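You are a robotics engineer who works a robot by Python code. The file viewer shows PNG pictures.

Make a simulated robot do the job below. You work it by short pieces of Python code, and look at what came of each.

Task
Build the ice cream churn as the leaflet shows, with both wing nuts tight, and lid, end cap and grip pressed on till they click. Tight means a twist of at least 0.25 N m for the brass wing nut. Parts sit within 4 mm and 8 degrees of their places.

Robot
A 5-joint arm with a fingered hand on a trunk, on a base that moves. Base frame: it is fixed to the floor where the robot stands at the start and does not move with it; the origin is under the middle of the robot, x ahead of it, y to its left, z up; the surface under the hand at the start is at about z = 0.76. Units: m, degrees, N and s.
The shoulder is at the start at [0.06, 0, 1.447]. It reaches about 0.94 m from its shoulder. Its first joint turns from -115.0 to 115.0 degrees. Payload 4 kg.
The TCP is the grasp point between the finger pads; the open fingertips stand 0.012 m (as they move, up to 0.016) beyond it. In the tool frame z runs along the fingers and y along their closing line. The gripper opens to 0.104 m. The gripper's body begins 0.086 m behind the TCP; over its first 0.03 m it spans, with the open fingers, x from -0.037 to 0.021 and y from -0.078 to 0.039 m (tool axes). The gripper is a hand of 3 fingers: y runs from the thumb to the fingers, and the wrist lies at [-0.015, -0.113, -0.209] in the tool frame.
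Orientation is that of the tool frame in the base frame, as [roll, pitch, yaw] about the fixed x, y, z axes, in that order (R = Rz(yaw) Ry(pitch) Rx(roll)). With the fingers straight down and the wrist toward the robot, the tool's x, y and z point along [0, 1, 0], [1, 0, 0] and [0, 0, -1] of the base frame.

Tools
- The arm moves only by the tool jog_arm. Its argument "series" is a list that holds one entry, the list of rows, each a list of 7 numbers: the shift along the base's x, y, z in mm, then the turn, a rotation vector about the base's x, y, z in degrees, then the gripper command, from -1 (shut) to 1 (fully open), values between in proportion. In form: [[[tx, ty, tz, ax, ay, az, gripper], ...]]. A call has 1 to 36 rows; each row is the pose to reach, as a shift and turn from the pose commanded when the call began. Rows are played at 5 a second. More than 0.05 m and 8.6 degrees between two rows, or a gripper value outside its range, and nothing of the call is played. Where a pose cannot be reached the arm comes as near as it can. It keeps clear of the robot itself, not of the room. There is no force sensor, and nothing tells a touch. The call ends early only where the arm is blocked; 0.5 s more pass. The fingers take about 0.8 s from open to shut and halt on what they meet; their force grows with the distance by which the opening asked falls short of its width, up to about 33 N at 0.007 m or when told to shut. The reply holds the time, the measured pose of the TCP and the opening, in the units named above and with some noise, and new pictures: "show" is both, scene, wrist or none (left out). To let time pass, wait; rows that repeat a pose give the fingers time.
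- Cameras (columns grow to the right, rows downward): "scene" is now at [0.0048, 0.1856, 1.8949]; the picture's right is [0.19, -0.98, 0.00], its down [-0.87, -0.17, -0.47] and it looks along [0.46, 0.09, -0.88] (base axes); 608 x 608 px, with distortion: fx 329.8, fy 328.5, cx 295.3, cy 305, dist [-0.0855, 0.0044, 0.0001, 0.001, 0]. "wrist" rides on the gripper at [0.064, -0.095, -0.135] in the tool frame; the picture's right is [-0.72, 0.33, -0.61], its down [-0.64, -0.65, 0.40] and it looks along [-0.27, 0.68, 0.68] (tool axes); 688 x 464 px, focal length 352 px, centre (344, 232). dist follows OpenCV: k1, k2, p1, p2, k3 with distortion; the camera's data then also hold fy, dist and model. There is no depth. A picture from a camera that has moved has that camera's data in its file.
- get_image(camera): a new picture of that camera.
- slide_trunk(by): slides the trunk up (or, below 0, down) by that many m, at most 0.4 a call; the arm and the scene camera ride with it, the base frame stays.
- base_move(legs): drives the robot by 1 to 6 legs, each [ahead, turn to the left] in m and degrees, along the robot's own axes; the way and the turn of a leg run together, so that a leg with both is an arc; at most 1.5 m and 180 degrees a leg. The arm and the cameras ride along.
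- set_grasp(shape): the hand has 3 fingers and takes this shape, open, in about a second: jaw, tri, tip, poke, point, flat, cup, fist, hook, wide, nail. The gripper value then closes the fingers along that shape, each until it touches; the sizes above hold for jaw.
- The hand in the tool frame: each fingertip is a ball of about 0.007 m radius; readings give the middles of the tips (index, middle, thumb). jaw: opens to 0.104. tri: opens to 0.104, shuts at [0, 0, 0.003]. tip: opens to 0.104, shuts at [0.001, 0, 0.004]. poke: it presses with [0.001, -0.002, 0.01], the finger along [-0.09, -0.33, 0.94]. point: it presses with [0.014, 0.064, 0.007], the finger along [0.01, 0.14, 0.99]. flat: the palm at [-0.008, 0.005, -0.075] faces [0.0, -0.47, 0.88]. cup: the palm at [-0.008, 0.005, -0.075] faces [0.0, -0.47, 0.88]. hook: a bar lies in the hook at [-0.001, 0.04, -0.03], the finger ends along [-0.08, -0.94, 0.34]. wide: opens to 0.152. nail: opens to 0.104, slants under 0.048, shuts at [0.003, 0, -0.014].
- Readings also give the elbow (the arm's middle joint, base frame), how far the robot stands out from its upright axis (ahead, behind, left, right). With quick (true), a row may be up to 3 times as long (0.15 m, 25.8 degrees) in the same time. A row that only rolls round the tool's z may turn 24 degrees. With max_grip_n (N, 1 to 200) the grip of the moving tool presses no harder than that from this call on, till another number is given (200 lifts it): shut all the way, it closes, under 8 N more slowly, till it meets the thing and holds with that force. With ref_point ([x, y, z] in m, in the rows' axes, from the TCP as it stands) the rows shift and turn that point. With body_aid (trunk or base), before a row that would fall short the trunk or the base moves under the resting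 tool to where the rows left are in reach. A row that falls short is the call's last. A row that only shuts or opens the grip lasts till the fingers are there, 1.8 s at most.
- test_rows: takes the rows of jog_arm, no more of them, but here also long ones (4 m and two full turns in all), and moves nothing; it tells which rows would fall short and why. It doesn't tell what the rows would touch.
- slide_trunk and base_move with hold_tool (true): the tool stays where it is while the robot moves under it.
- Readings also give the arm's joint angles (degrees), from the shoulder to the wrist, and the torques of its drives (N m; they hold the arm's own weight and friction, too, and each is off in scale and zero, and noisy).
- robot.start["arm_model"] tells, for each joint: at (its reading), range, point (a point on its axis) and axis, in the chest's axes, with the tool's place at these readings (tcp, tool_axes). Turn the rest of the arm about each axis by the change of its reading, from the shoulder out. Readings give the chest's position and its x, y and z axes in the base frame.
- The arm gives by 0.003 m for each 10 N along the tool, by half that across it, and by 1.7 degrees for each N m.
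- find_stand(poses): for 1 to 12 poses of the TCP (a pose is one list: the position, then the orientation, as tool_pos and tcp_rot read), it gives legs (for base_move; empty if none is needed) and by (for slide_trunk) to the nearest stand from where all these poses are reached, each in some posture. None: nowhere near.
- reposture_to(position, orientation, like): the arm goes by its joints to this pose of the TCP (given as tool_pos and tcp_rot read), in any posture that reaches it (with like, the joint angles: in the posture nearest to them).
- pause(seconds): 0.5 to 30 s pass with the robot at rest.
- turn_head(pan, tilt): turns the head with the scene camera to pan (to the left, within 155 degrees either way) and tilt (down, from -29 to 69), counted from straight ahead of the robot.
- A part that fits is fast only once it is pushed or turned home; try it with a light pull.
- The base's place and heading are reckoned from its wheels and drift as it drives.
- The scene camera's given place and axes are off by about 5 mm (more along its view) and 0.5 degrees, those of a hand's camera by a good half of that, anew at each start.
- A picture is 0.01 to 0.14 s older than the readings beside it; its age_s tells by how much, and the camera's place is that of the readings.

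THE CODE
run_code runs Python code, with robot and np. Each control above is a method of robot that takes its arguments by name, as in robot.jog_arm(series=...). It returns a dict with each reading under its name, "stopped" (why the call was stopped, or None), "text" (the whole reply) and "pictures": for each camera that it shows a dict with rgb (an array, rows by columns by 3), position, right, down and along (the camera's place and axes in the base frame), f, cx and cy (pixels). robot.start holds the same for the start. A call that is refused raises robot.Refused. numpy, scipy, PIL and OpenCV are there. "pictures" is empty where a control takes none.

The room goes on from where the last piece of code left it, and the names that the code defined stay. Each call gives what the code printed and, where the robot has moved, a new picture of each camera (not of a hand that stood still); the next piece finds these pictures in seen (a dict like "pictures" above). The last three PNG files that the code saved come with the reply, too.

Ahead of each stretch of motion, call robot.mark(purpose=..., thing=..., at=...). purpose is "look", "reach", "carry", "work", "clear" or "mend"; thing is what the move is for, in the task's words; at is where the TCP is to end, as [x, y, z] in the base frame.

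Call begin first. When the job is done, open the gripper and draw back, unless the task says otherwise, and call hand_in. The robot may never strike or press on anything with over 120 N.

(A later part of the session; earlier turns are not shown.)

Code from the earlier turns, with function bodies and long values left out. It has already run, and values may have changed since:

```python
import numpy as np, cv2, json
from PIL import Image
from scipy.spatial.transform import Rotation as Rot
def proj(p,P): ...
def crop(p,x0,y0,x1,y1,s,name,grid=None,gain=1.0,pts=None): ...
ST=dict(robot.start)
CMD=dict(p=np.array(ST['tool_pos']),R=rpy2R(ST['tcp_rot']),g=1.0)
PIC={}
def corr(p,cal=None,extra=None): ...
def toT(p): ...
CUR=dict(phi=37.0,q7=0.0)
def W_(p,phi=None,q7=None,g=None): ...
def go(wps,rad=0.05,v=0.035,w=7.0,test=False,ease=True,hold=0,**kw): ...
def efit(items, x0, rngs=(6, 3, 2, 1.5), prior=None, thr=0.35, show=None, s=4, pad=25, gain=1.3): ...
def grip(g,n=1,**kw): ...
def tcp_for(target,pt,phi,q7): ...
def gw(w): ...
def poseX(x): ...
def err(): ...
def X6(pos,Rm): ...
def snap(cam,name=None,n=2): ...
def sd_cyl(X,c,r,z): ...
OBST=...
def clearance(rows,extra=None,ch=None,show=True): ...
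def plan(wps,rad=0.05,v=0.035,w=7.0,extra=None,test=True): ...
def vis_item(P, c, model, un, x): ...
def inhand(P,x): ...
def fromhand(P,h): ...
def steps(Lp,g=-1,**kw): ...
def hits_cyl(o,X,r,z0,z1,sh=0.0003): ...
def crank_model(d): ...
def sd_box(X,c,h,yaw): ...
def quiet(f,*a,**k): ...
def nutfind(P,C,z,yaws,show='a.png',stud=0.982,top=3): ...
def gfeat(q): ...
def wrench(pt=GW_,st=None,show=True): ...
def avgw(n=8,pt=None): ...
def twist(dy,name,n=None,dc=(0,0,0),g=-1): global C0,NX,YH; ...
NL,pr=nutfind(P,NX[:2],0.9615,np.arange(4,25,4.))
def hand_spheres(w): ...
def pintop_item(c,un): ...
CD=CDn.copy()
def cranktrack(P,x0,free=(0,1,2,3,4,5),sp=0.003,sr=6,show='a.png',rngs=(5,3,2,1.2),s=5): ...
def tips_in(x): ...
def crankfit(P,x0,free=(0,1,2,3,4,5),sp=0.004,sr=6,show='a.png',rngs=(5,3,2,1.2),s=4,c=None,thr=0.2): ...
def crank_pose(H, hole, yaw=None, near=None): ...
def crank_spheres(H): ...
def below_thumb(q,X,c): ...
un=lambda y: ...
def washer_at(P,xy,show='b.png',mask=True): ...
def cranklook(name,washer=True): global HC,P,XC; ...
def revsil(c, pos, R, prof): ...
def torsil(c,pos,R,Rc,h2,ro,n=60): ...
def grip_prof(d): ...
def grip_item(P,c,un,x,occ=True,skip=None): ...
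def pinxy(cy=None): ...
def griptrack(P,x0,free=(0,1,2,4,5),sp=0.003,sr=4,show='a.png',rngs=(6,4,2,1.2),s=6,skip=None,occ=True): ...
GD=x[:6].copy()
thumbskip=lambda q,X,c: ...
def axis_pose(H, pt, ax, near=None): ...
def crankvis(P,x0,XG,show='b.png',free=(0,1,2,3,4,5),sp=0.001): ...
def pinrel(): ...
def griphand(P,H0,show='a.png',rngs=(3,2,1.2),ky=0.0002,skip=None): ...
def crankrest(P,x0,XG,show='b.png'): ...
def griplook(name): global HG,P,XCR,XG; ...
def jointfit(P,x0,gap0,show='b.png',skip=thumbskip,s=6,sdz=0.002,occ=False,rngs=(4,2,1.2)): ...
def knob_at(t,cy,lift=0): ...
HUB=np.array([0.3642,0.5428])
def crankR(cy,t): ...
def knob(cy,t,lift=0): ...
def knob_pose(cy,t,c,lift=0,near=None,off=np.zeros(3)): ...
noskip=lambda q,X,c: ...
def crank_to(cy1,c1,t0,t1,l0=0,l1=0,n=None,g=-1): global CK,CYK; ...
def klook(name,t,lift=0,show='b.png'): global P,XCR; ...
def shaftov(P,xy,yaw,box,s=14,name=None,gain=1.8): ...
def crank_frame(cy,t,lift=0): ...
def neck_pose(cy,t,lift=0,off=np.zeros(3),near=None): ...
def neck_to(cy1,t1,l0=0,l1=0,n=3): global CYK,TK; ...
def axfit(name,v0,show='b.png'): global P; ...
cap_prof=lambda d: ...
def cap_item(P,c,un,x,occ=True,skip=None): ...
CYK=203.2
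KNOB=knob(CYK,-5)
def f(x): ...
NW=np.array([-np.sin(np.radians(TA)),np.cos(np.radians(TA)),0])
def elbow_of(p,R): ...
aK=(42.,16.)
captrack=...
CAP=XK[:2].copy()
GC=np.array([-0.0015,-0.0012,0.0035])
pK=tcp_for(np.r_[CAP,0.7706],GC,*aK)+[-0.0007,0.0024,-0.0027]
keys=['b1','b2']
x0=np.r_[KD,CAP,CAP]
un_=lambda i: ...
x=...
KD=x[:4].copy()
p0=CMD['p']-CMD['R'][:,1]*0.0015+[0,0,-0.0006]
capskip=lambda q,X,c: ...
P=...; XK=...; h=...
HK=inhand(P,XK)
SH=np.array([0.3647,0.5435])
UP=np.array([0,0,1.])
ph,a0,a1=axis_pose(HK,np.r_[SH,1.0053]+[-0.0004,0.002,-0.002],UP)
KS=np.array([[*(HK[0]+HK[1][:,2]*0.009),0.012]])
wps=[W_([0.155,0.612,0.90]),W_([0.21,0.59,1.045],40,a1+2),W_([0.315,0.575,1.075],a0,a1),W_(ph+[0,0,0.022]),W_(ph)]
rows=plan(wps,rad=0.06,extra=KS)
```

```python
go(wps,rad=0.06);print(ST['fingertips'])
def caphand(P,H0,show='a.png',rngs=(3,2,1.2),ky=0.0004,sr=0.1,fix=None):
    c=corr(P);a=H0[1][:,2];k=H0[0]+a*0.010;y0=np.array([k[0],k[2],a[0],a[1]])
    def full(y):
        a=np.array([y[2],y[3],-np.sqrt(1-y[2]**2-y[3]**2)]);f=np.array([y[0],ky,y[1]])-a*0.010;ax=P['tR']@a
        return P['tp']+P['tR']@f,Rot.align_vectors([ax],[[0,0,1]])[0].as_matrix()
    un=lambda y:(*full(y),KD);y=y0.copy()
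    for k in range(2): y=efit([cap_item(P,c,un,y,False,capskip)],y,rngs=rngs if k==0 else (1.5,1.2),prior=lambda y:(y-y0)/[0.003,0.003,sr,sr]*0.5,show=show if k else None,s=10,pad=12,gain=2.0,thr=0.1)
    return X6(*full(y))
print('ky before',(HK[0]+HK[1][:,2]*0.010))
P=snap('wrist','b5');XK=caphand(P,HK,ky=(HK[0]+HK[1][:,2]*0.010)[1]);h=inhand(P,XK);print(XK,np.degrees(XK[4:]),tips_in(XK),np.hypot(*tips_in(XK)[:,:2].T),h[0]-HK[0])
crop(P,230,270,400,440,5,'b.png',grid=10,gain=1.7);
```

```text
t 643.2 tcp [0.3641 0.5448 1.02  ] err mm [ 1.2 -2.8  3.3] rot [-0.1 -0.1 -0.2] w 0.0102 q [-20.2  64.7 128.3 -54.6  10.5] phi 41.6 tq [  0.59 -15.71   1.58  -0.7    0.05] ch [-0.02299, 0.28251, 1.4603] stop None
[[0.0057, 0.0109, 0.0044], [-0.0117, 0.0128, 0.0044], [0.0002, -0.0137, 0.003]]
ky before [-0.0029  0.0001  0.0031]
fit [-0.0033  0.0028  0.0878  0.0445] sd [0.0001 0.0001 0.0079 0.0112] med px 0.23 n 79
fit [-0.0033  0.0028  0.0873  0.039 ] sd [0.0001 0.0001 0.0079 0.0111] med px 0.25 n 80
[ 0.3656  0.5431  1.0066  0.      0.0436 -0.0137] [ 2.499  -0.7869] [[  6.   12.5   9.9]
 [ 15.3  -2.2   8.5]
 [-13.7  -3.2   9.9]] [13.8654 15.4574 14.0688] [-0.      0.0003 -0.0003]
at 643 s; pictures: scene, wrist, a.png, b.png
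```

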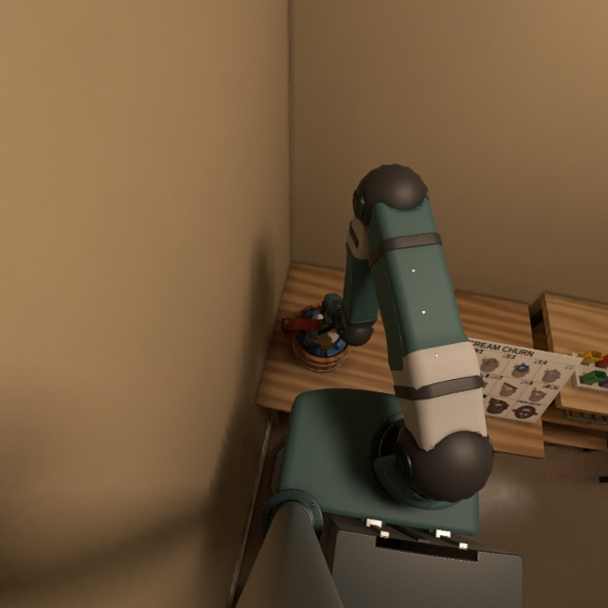

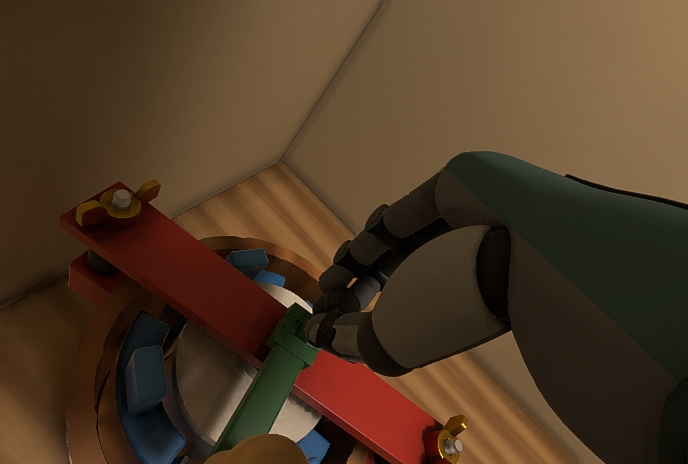

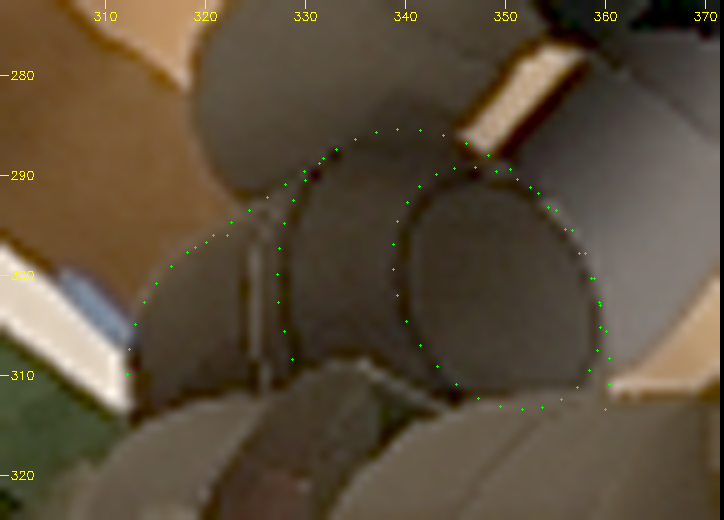

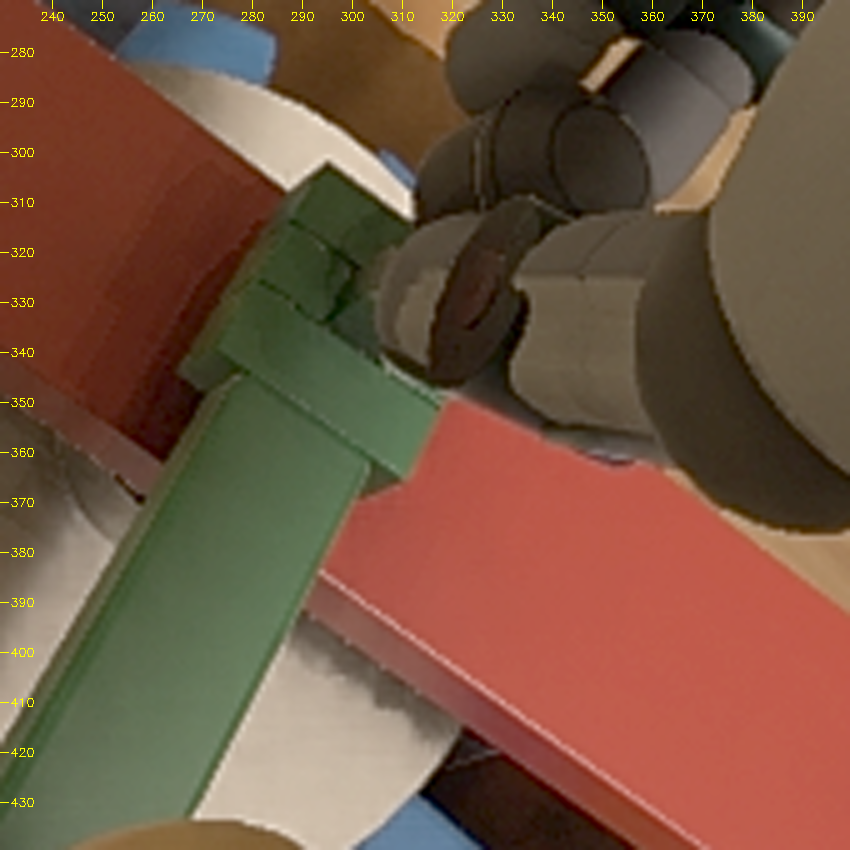

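```python
def axis_from(P,show='b.png'):
    nl=quiet(nutfind,P,NL[:2],0.9615,np.arange(5,14,4.),show=None)[0];nr=quiet(nutfind,P,[0.4112,0.4318],0.9615,np.arange(8,17,4.),show=None)[0];c=corr(P)
    # slide each along its sight line to the known height
    f=lambda x:(x[:3]+(x[:3]-c['position'])*(0.9615-x[2])/(x[2]-c['position'][2]))[:2]
    mid=(f(nl)+f(nr))/2;y0=np.array([mid[0],mid[1],0.9706,203.2,-4.8,0]);un=lambda y:(y[:3],crankR(y[3],y[4])@Rot.from_euler('x',y[5],degrees=True).as_matrix(),CD);y=y0.copy()
    fr=[0,1,3,5]
    def full(v): z=y0.copy();z[fr]=v;return z
    v=y0[fr]
    for k in range(2):
        it=vis_item(P,c,crank_model,lambda v:un(full(v)),v);X=it[1](v)[0];uv=proj(c,X);pos,R,_=un(full(v));q=(X-pos)@R
        ok=(np.hypot((uv[:,0]-340)/38,(uv[:,1]-322)/30)>1)&(uv[:,1]<425)&(np.abs(q[:,:2]).max(1)>0.006)
        v=quiet(efit,[(c,lambda v:tuple(a[ok] for a in it[1](v)))],v,rngs=(4,2,1.2),prior=lambda v:(v-y0[fr])/[0.002,0.002,3,2]*0.5,show=show if k else None,s=6,pad=10,gain=1.8,thr=0.15)
    pos,R,_=un(full(v));hub=pos+R[:,2]*0.006;print('nuts',np.round(f(nl),4),np.round(f(nr),4),'mid',np.round(mid,4),'hub',np.round(hub,4),'yaw %.1f roll %.1f'%(v[2],v[3]));return mid,hub
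mid,hub=axis_from(P);HK=inhand(P,XK);print('cap foot',XK[:3])
```

```text
nuts [0.319  0.6554] [0.4104 0.4321] mid [0.3647 0.5437] hub [0.3631 0.5436 0.9766] yaw 203.0 roll 2.3
cap foot [0.3656 0.5431 1.0066]
at 643 s; pictures: c.png, b.png
```

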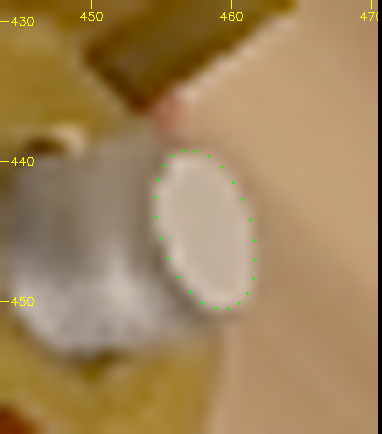

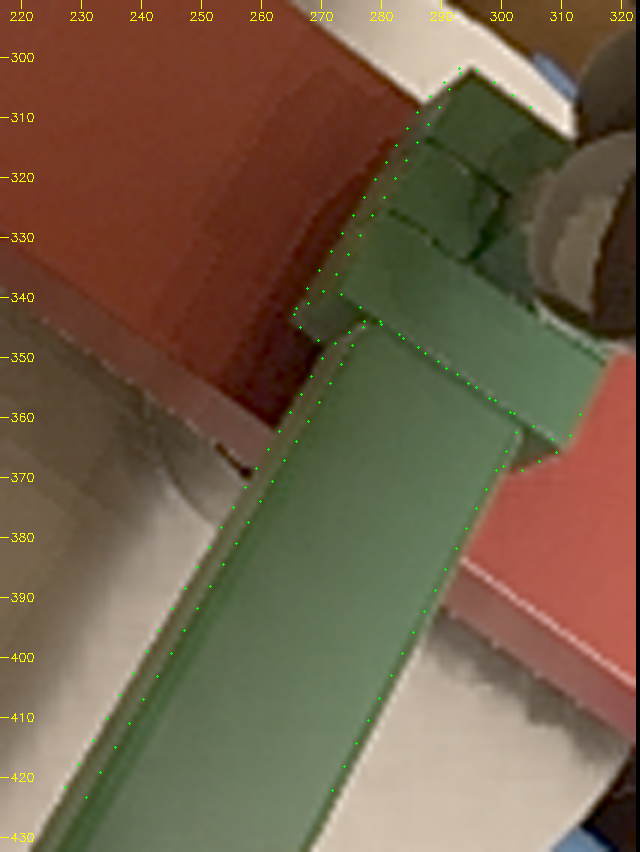

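```python
SH=np.array([0.3640,0.5436]);e=err();axk=poseX(XK)[1][:,2];axt=UP+(axk-UP)*0.35;axt/=np.linalg.norm(axt)
p1,a0,a1=axis_pose(HK,np.r_[SH,0.9963]-e,axt);print(p1-CMD['p'],a0,a1,CUR)
go([W_(p1+[0,0,0.004],a0,a1),W_(p1,a0,a1)],rad=0.003,v=0.005)
KY=0.0001
def caplook(name,ax=True):
    global P,XK,HK
    P=snap('wrist',name);XK=quiet(caphand,P,HK,ky=KY);h=inhand(P,XK);print('cap foot',np.round(XK[:3],4),'tilt',np.round(np.degrees(XK[4:]),1),'foot in tool',np.round(h[0]*1e3,1),ST['fingertips']);HK=h;wrench(HK[0])
    if ax: return axis_from(P)
mid,hub=caplook('b6')
```

```text
[-0.0018  0.0012 -0.0106] 40.23297236119738 8.755363412946062 {'phi': np.float64(41.56344032313704), 'q7': np.float64(10.649050303926916)}
t 644.2 tcp [0.3622 0.5453 1.0091] err mm [ 1.  -3.5  3. ] rot [-0.2 -0.  -0.3] w 0.0102 q [-20.6  66.  126.8 -53.    8.5] phi 40.2 tq [  0.1  -15.51   1.22  -0.79   0.05] ch [-0.02279, 0.28241, 1.4603] stop None
cap foot [0.3638 0.5431 0.9962] tilt [ 1.4 -0.1] foot in tool [-4.  -0.3 12.8] [[0.0057, 0.0109, 0.0044], [-0.0117, 0.0128, 0.0044], [0.0002, -0.0137, 0.003]]
force on thing (chest axes) [-0.3  0.5 -0.1] clockwise twist 0.03 +- 0.06 dtq [-0.2   0.06  0.06  0.03  0.05]
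nuts [0.3189 0.6556] [0.4107 0.4317] mid [0.3648 0.5436] hub [0.3632 0.5434 0.9766] yaw 203.0 roll 2.0
at 644 s; pictures: scene, wrist, a.png, c.png, b.png
```

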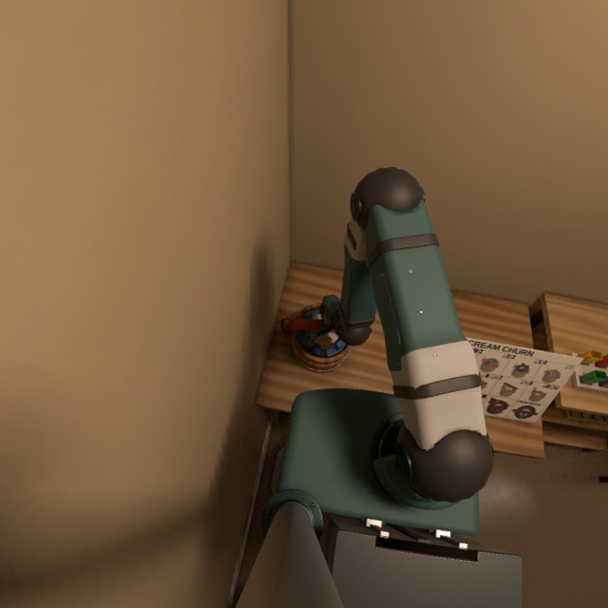

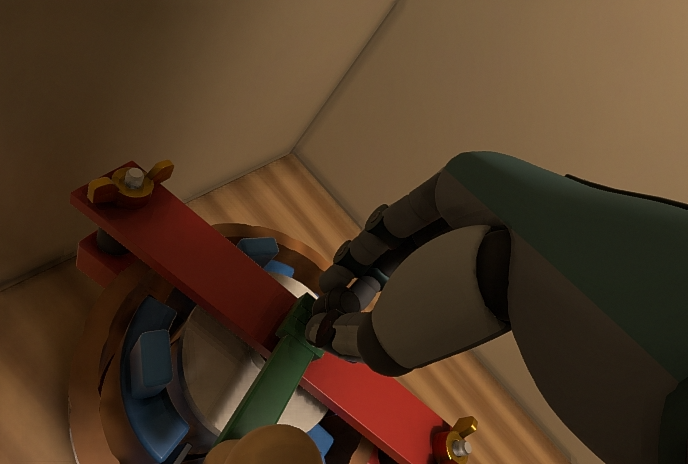

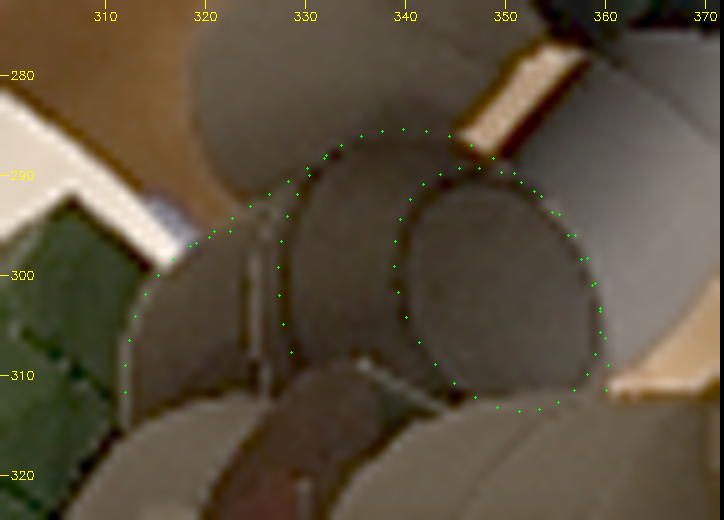

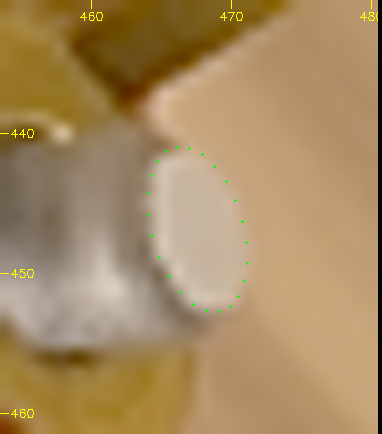

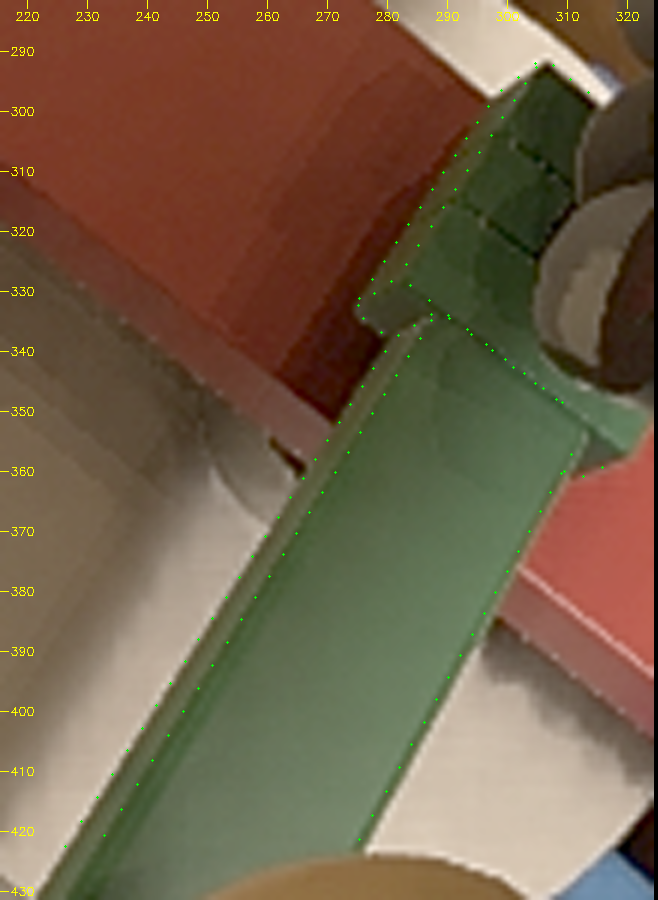

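```python
p0=CMD['p']+[0.0001,0.0003,0]
steps([p0-UP*d for d in (0.002,0.005,0.008,0.010)]);caplook('b7',ax=False)
crop(P,250,250,390,370,6,'b.png',grid=10,gain=1.9);
```

```text
t 645.3 tcp [0.3619 0.5451 0.9989] err mm [ 0.7 -4.   2.8] rot [-0.2  0.  -0.4] w 0.0105 q [-20.6  67.8 125.6 -53.5   8.6] phi 40.1 tq [ -0.01 -15.47   0.98  -0.88   0.04] ch [-0.02279, 0.28251, 1.4603] stop None
cap foot [0.3634 0.5431 0.9861] tilt [2.4 0.2] foot in tool [-3.5 -0.2 12.4] [[0.0057, 0.0109, 0.0044], [-0.0117, 0.0128, 0.0044], [0.0002, -0.0137, 0.003]]
force on thing (chest axes) [ 0.3  1.  -0.7] clockwise twist 0.00 +- 0.06 dtq [-0.31  0.18 -0.26 -0.06  0.03]
at 645 s; pictures: scene, wrist, a.png, b.png
```

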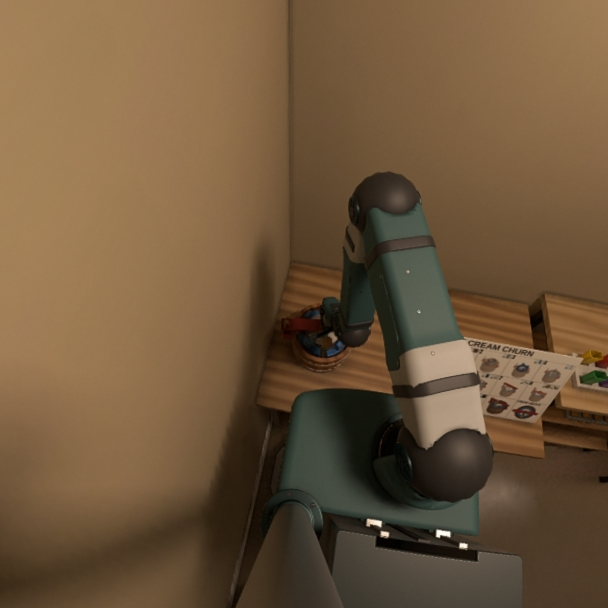

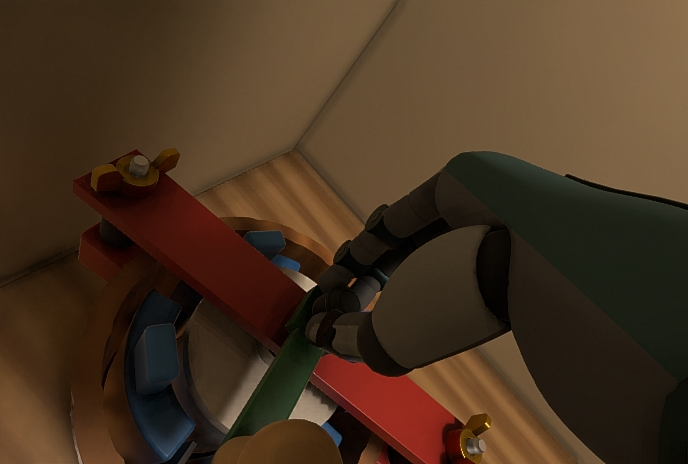

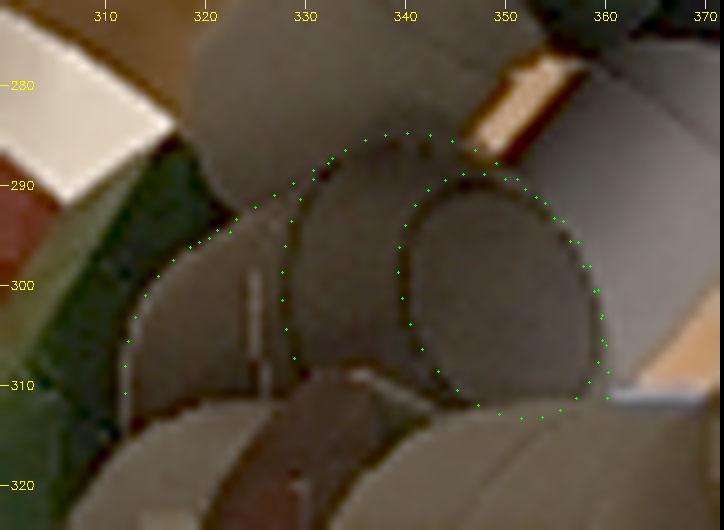

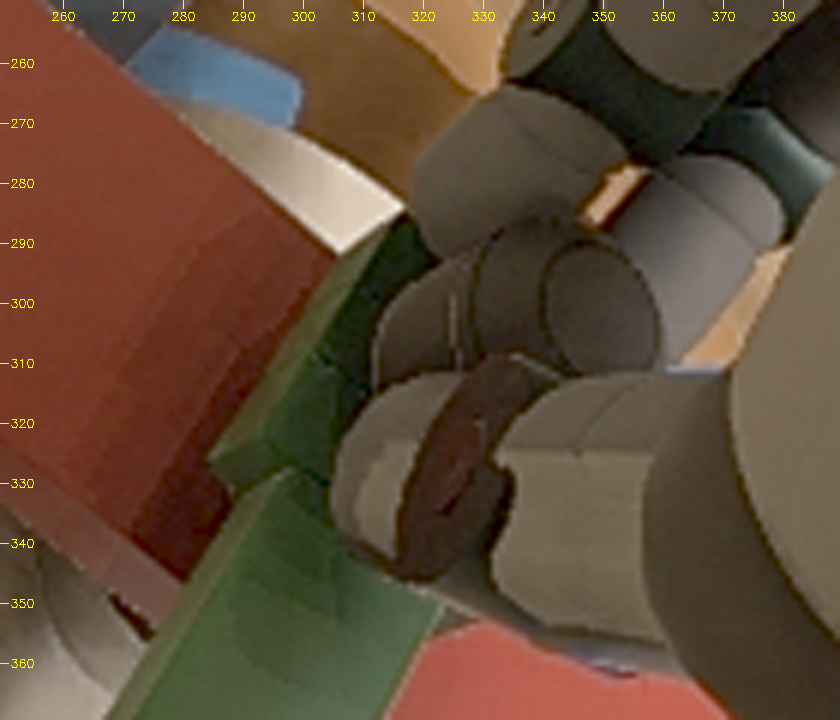

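```python
p0=CMD['p'].copy();robot.mark(purpose='work',thing='end cap',at=[float(v) for v in p0-UP*0.007])
steps([p0-UP*d for d in (0.002,0.0045,0.007)],max_grip_n=20);caplook('b8',ax=False)
def pitch_from_knob(P,show='b.png'):
    # crank's pitch from the knob and arm, hub kept on the shaft's axis
    c=corr(P);v0=np.array([203.,-3.,0.,0.]);v=v0.copy()
    def unc(v):
        R=crankR(v[0],v[1])@Rot.from_euler('x',v[2],degrees=True).as_matrix();return np.r_[0.3636,0.5435,0.9755+0.012*abs(np.sin(np.radians(v[1])))+v[3]]-R[:,2]*0.006,R,CD
    def ung(v):
        pos,R,_=unc(v);return pos+R@[0.074,0,CD[3]+0.0004],R,GD
    for k in range(3):
        gp,gR,_=ung(v);og=gR.T@(c['position']-gp);it=vis_item(P,c,crank_model,unc,v);X=it[1](v)[0];uv=proj(c,X)
        ok=~hits_cyl(og,(X-gp)@gR,0.012,-0.001,0.056)&~hits_cyl(og,(X-gp)@gR,0.016,0.04,0.056)&(np.hypot((uv[:,0]-342)/42,(uv[:,1]-312)/42)>1)
        v=quiet(efit,[(c,lambda v:tuple(a[ok] for a in it[1](v))),grip_item(P,c,ung,v,False,lambda q,X,c:(q[:,2]>0.03)&(q[:,2]<0.044))],v,rngs=(12,8,5,3,2,1.2) if k==0 else (2,1.2),prior=lambda v:(v-v0)/[2,4,3,0.002]*0.5,show=show if k==2 else None,s=4,pad=8,gain=1.8,thr=0.15)
    print('crank yaw %.1f pitch %.1f roll %.1f lift %.1f mm'%(*v[:3],v[3]*1e3));return v
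pitch_from_knob(PIC['b7'],None);pitch_from_knob(P)
```

```text
t 646.2 tcp [0.3637 0.5452 0.9944] err mm [ 2.4 -3.9  5.3] rot [-0.1 -0.2 -0.3] w 0.0097 q [-20.6  68.7 124.8 -53.8   8.5] phi 40.3 tq [  0.7  -12.65   2.01   0.23  -0.15] ch [-0.02279, 0.28231, 1.4601] stop None
cap foot [0.3651 0.5433 0.9838] tilt [ 0.3 -0.1] foot in tool [-3.4 -0.4 10.5] [[0.0067, 0.0099, 0.0044], [-0.0106, 0.0117, 0.0048], [0.0004, -0.012, 0.0029]]
force on thing (chest axes) [ 0.1 -1.1 -7.6] clockwise twist -0.03 +- 0.06 dtq [ 0.4   3.06  0.76  1.05 -0.16]
crank yaw 204.1 pitch -5.1 roll -2.4 lift 0.1 mm
crank yaw 203.7 pitch -3.0 roll -2.6 lift 2.2 mm
at 646 s; pictures: scene, wrist, a.png, b.png
```

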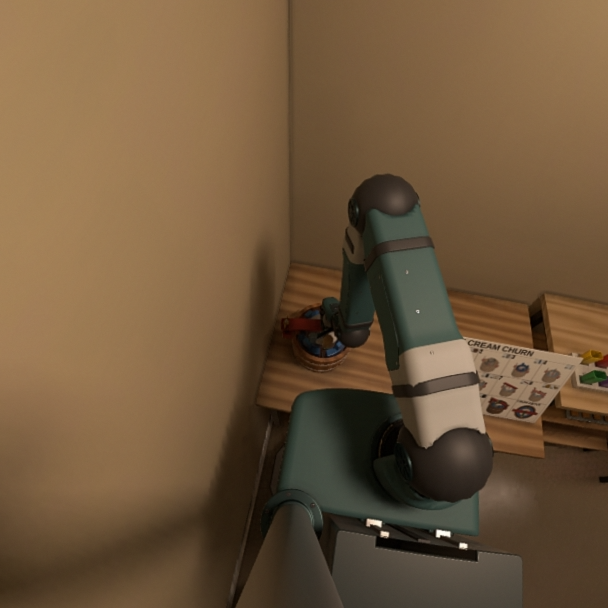

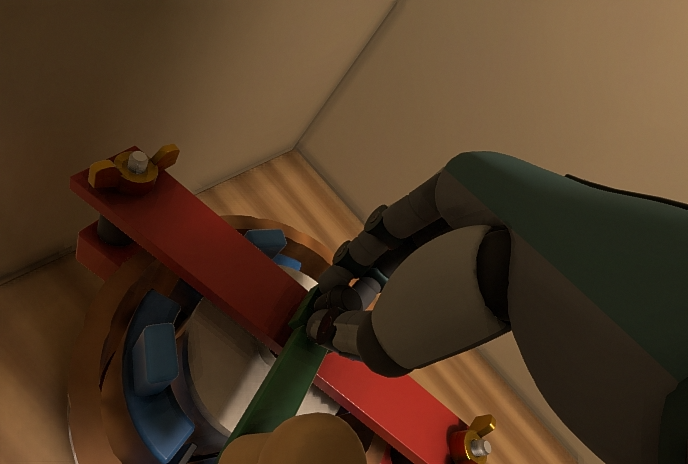

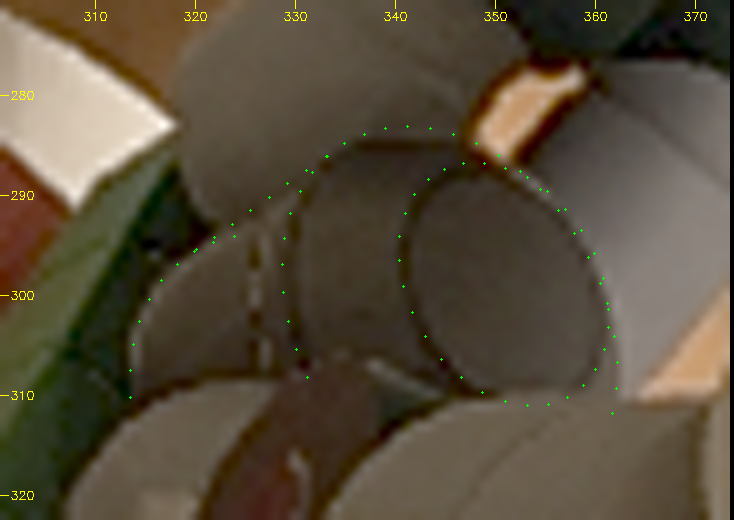

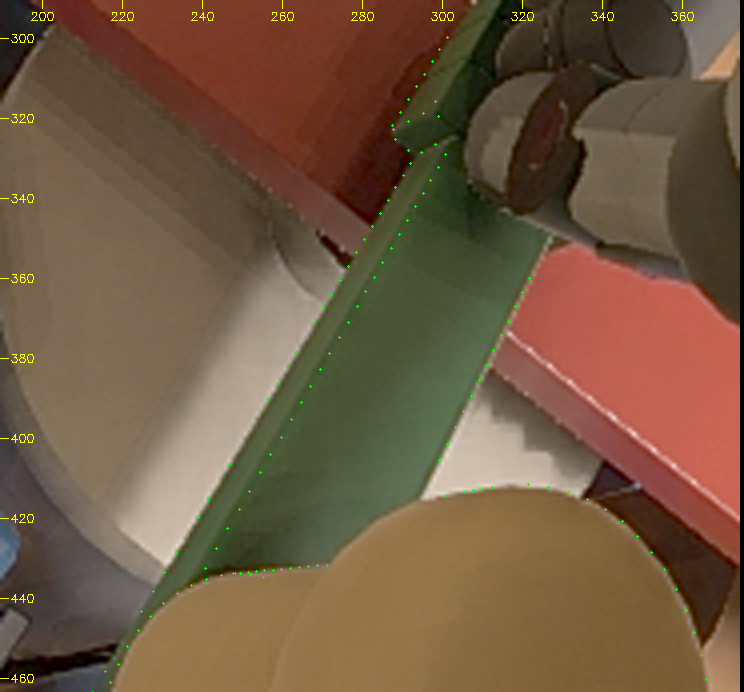

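```python
p0=CMD['p'].copy()
steps([p0-UP*d for d in (0.003,0.006,0.008)]);caplook('b9',ax=False);pitch_from_knob(P)
def nutref(P):
    c=corr(P);f=lambda x:x[:3]
    nl=quiet(nutfind,P,NL[:2],0.9615,np.arange(5,14,4.),show=None)[0];nr=quiet(nutfind,P,[0.4112,0.4318],0.9615,np.arange(8,17,4.),show=None)[0];return np.round((nl[:3]+nr[:3])/2,4)
print([nutref(PIC[k]) for k in ['b7','b8','b9']])
```

```text
t 647.1 tcp [0.3634 0.546  0.9936] err mm [ 2.1 -3.1 12.5] rot [-0.1 -0.4 -0.3] w 0.0106 q [-20.6  69.  124.3 -53.7   8.5] phi 40.4 tq [ 1.41 -6.7   1.86  1.84 -0.32] ch [-0.0246, 0.28152, 1.4596] stop None
cap foot [0.3652 0.544  0.983 ] tilt [ 1.5 -2. ] foot in tool [-3.4 -0.  10.5] [[0.0057, 0.0114, 0.0039], [-0.0105, 0.0125, 0.003], [-0.0001, -0.0121, 0.0025]]
force on thing (chest axes) [  3.2  -1.4 -24.9] clockwise twist 0.04 +- 0.06 dtq [ 1.11  9.06  0.63  2.66 -0.32]
crank yaw 202.7 pitch -0.3 roll -0.5 lift 1.7 mm
[array([0.3644, 0.543 , 0.9621]), array([0.3652, 0.5431, 0.9615]), array([0.3649, 0.5433, 0.962 ])]
at 647 s; pictures: scene, wrist, a.png, b.png, c.png
```

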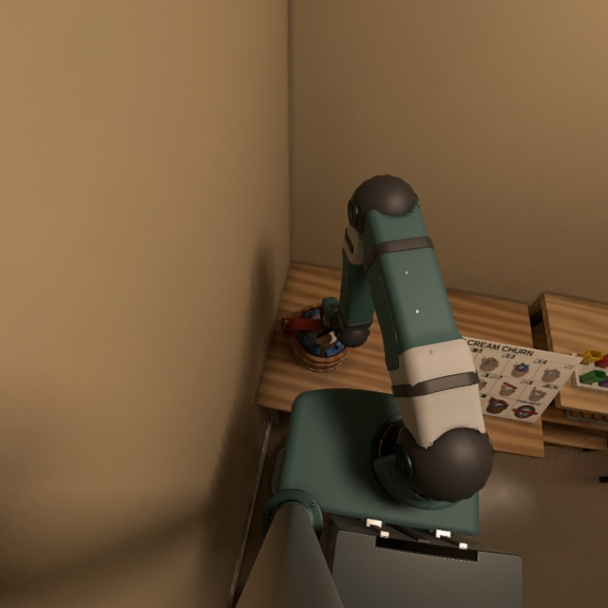

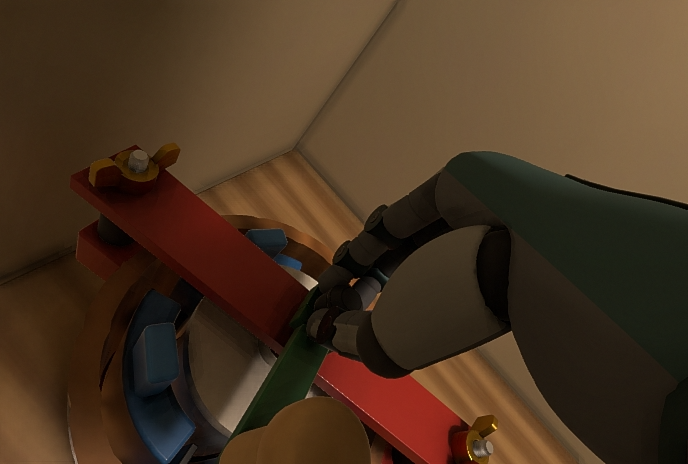

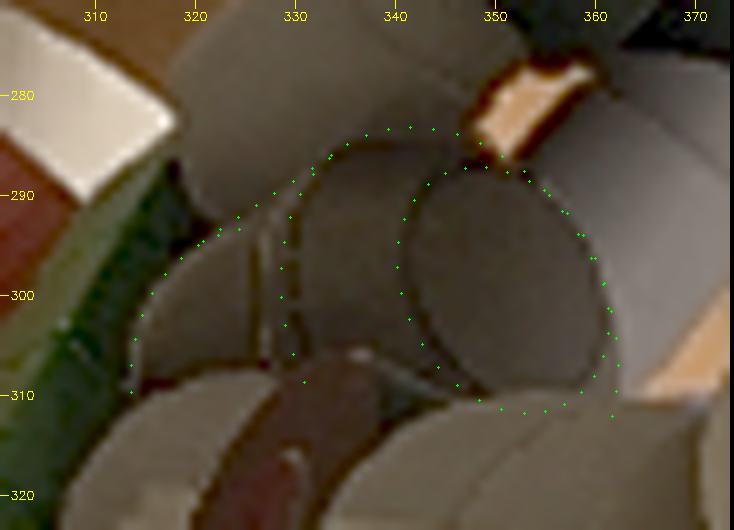

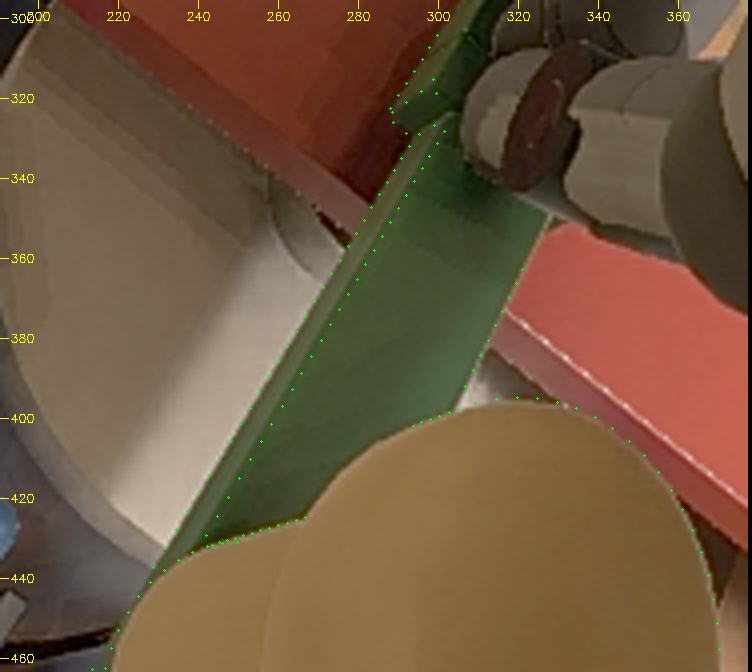

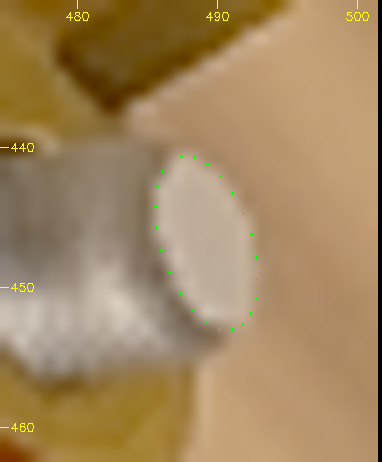

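```python
p0=CMD['p'].copy();robot.mark(purpose='work',thing='end cap',at=[float(v) for v in p0+UP*0.0165])
steps([p0+UP*d for d in (0.005,0.010,0.0135,0.0165)]);caplook('b10',ax=False);pitch_from_knob(P)
ims=[crop(PIC[k],265,270,365,370,6,None,grid=10,gain=2.0) for k in ['b7','b9','b10']];Image.fromarray(np.hstack(ims)).save('c.png')
```

```text
t 648.3 tcp [0.3632 0.5459 0.9985] err mm [ 2.  -3.2  0.9] rot [-0.2 -0.1 -0.2] w 0.0099 q [-20.6  67.7 125.4 -53.3   8.5] phi 40.2 tq [  0.65 -17.33   1.1   -1.31   0.03] ch [-0.02289, 0.28201, 1.458] stop None
cap foot [0.3648 0.5437 0.9869] tilt [ 0.8 -1.4] foot in tool [-3.7 -0.1 11.3] [[0.0057, 0.0114, 0.0039], [-0.0111, 0.0129, 0.0037], [-0.0001, -0.0121, 0.0025]]
force on thing (chest axes) [-0.2 -1.   4.7] clockwise twist 0.01 +- 0.06 dtq [ 0.35 -1.65 -0.1  -0.49  0.02]
crank yaw 202.9 pitch -3.9 roll -1.6 lift 4.4 mm
at 648 s; pictures: scene, wrist, a.png, b.png, c.png
```

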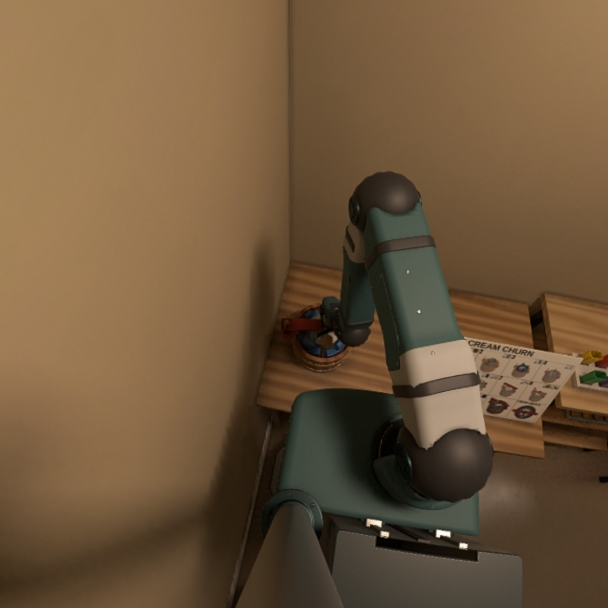

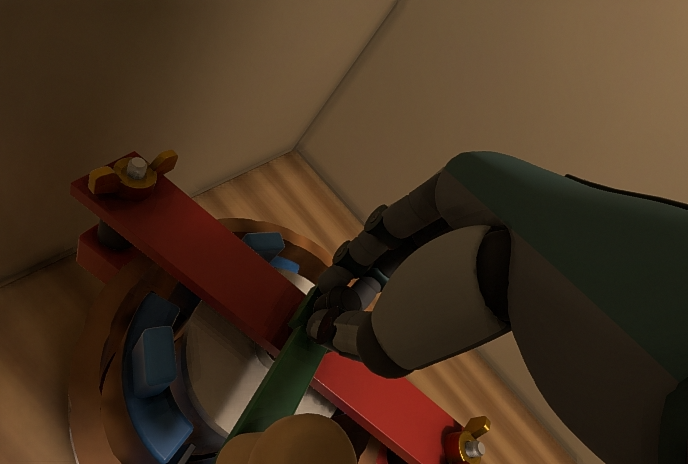

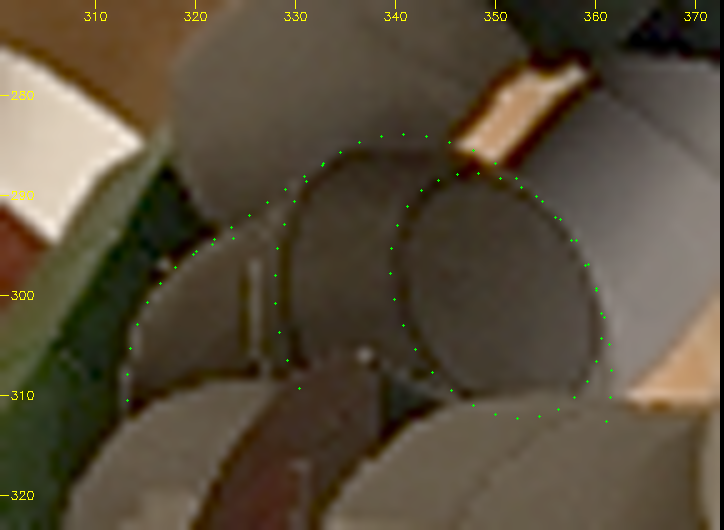

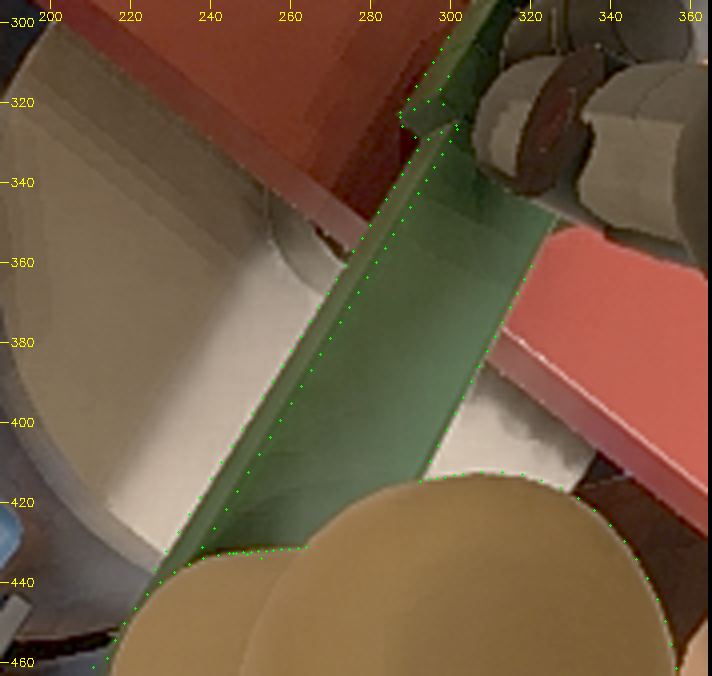

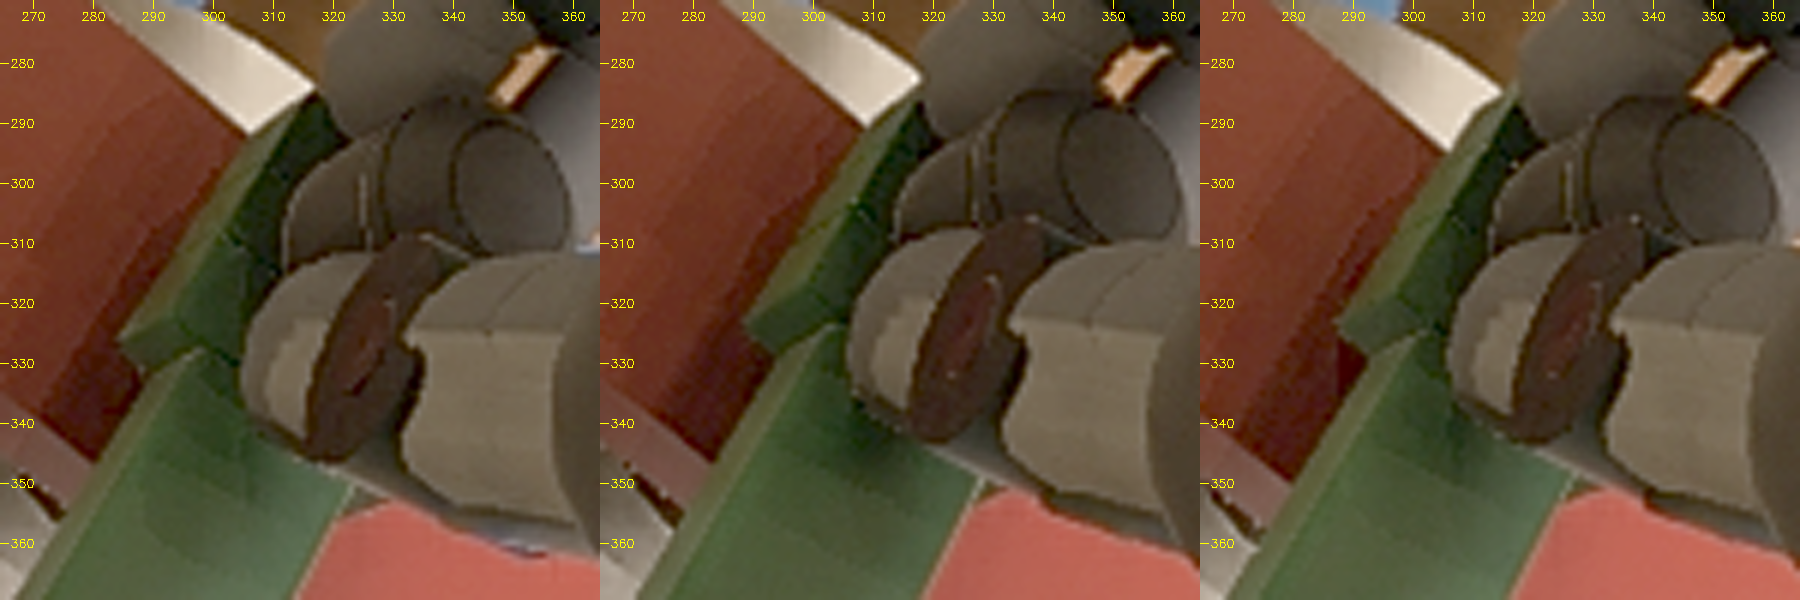

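```python
p0=CMD['p'].copy()
steps([p0-UP*d for d in (0.003,0.0055,0.0072)]);caplook('b11',ax=False);pitch_from_knob(P)
```

```text
t 649.2 tcp [0.3635 0.5461 0.9939] err mm [ 2.3 -3.   3.5] rot [-0.2 -0.2 -0.3] w 0.0099 q [-20.6  68.6 124.7 -53.6   8.4] phi 40.3 tq [  1.05 -15.94   1.25  -0.75  -0.03] ch [-0.0226, 0.28181, 1.4593] stop None
cap foot [0.3645 0.5438 0.9835] tilt [0.3 1.3] foot in tool [-3.3 -0.6 10.6] [[0.0065, 0.0106, 0.0035], [-0.0111, 0.0129, 0.0037], [-0.0001, -0.0121, 0.0025]]
force on thing (chest axes) [ 0.5 -1.7 -0.1] clockwise twist 0.04 +- 0.06 dtq [ 0.75 -0.21  0.02  0.07 -0.04]
crank yaw 203.9 pitch -1.1 roll -1.4 lift 2.3 mm
at 649 s; pictures: scene, wrist, a.png, b.png
```

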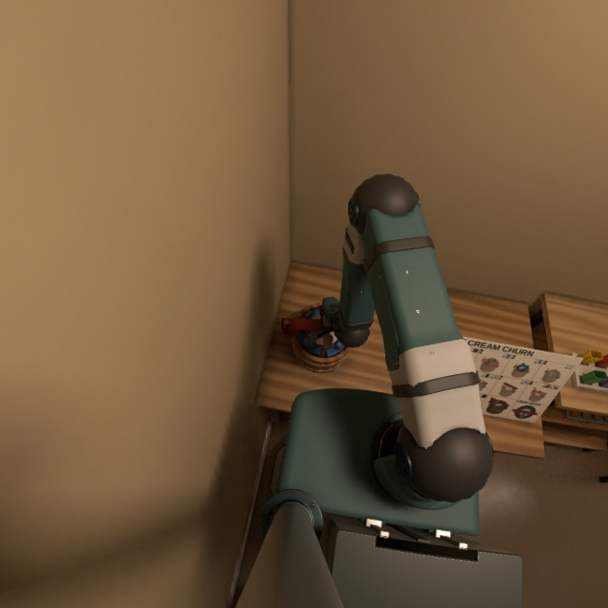

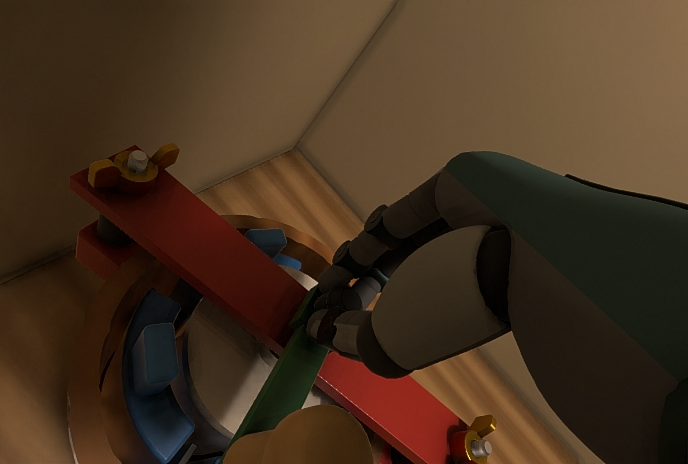

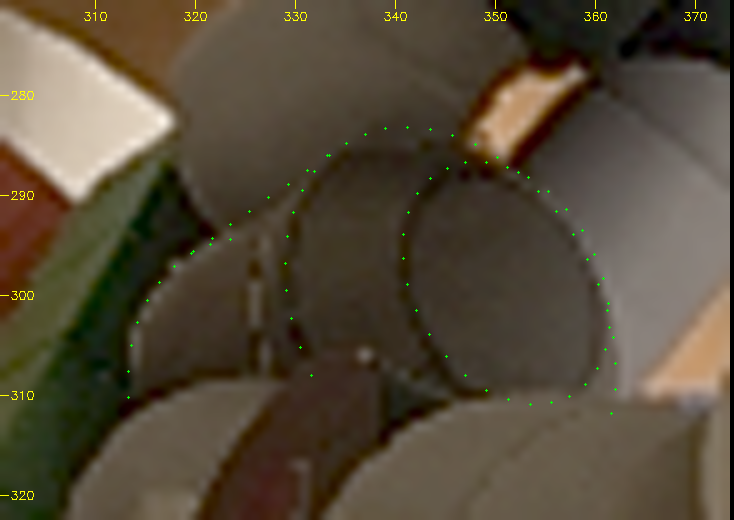

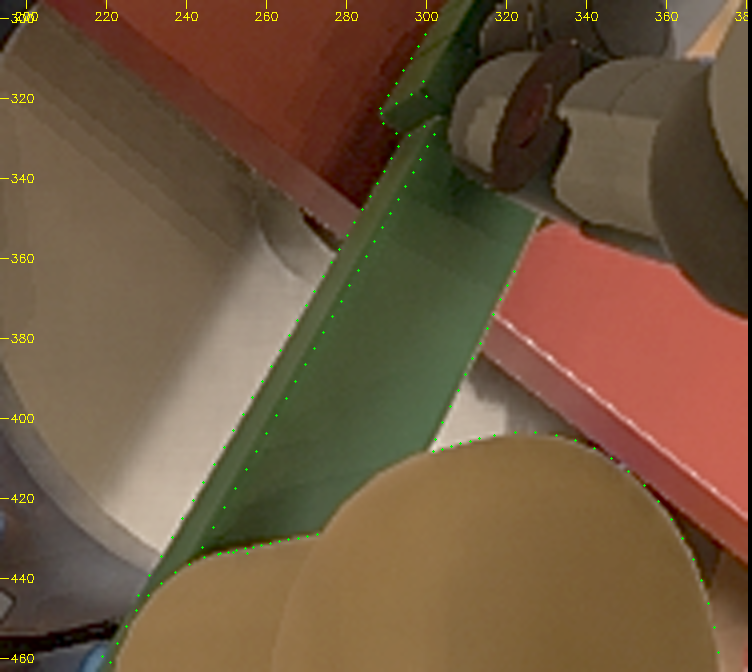

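```python
KNOB=knob(203.5,-1.5);OBST['knob']=lambda X:sd_cyl(X,KNOB[:2],0.015,1.037);OBST['cap']=lambda X:sd_cyl(X,SH,0.010,1.002)
p0=CMD['p'].copy()
end=np.array([0.375,0.43,1.085])
wps=[W_(p0+[0.001,0.001,0.02],None,None,gw(0.03)),W_(p0+[0.008,-0.002,0.07],None,None,gw(0.04)),W_(end,38,-8,1.0)]
robot.mark(purpose='clear',thing='end cap',at=[float(v) for v in end])
clearance([(p0,CMD['R'],gw(0.028))])
steps([p0+[0,0,0.0008]],g=gw(0.027))
plan(wps,rad=0.04);go(wps,rad=0.04)
P=snap('wrist','b12');crop(P,20,60,400,464,3,'a.png',gain=1.5);
```

```text
{'shaft': (7, 0, 8), 'tabs': (57, 0, 8), 'lid': (49, 0, 8), 'bar': (17, 0, 8), 'washer': (10, 0, 8), 'knob': (4, 0, 13), 'crank': (-5, 0, 8), 'cap': (3, 0, 8)}
t 649.9 tcp [0.3635 0.5453 0.9952] err mm [ 2.2 -3.8  3.9] rot [-0.1 -0.1 -0.4] w 0.0151 q [-20.6  68.5 124.9 -53.7   8.5] phi 40.3 tq [  0.34 -15.26   1.17  -0.84   0.05] ch [-0.0221, 0.2819, 1.4591] stop None
{'shaft': (8, 0, 8), 'bar': (30, 0, 8), 'washer': (23, 0, 8), 'knob': (10, 0, 11), 'crank': (9, 0, 8), 'cap': (2, 0, 8)}
7 rows; every row is in reach
t 652.1 tcp [0.3767 0.4274 1.0881] err mm [ 1.7 -2.6  3.1] rot [-0.2 -0.2 -0.2] w 0.0978 q [ -5.7  49.7 141.9 -49.8  -8.3] phi 38.2 tq [  0.78 -13.42   1.22  -0.76   0.  ] ch [-0.02219, 0.282, 1.4591] stop None
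at 653 s; pictures: scene, wrist, a.png
```

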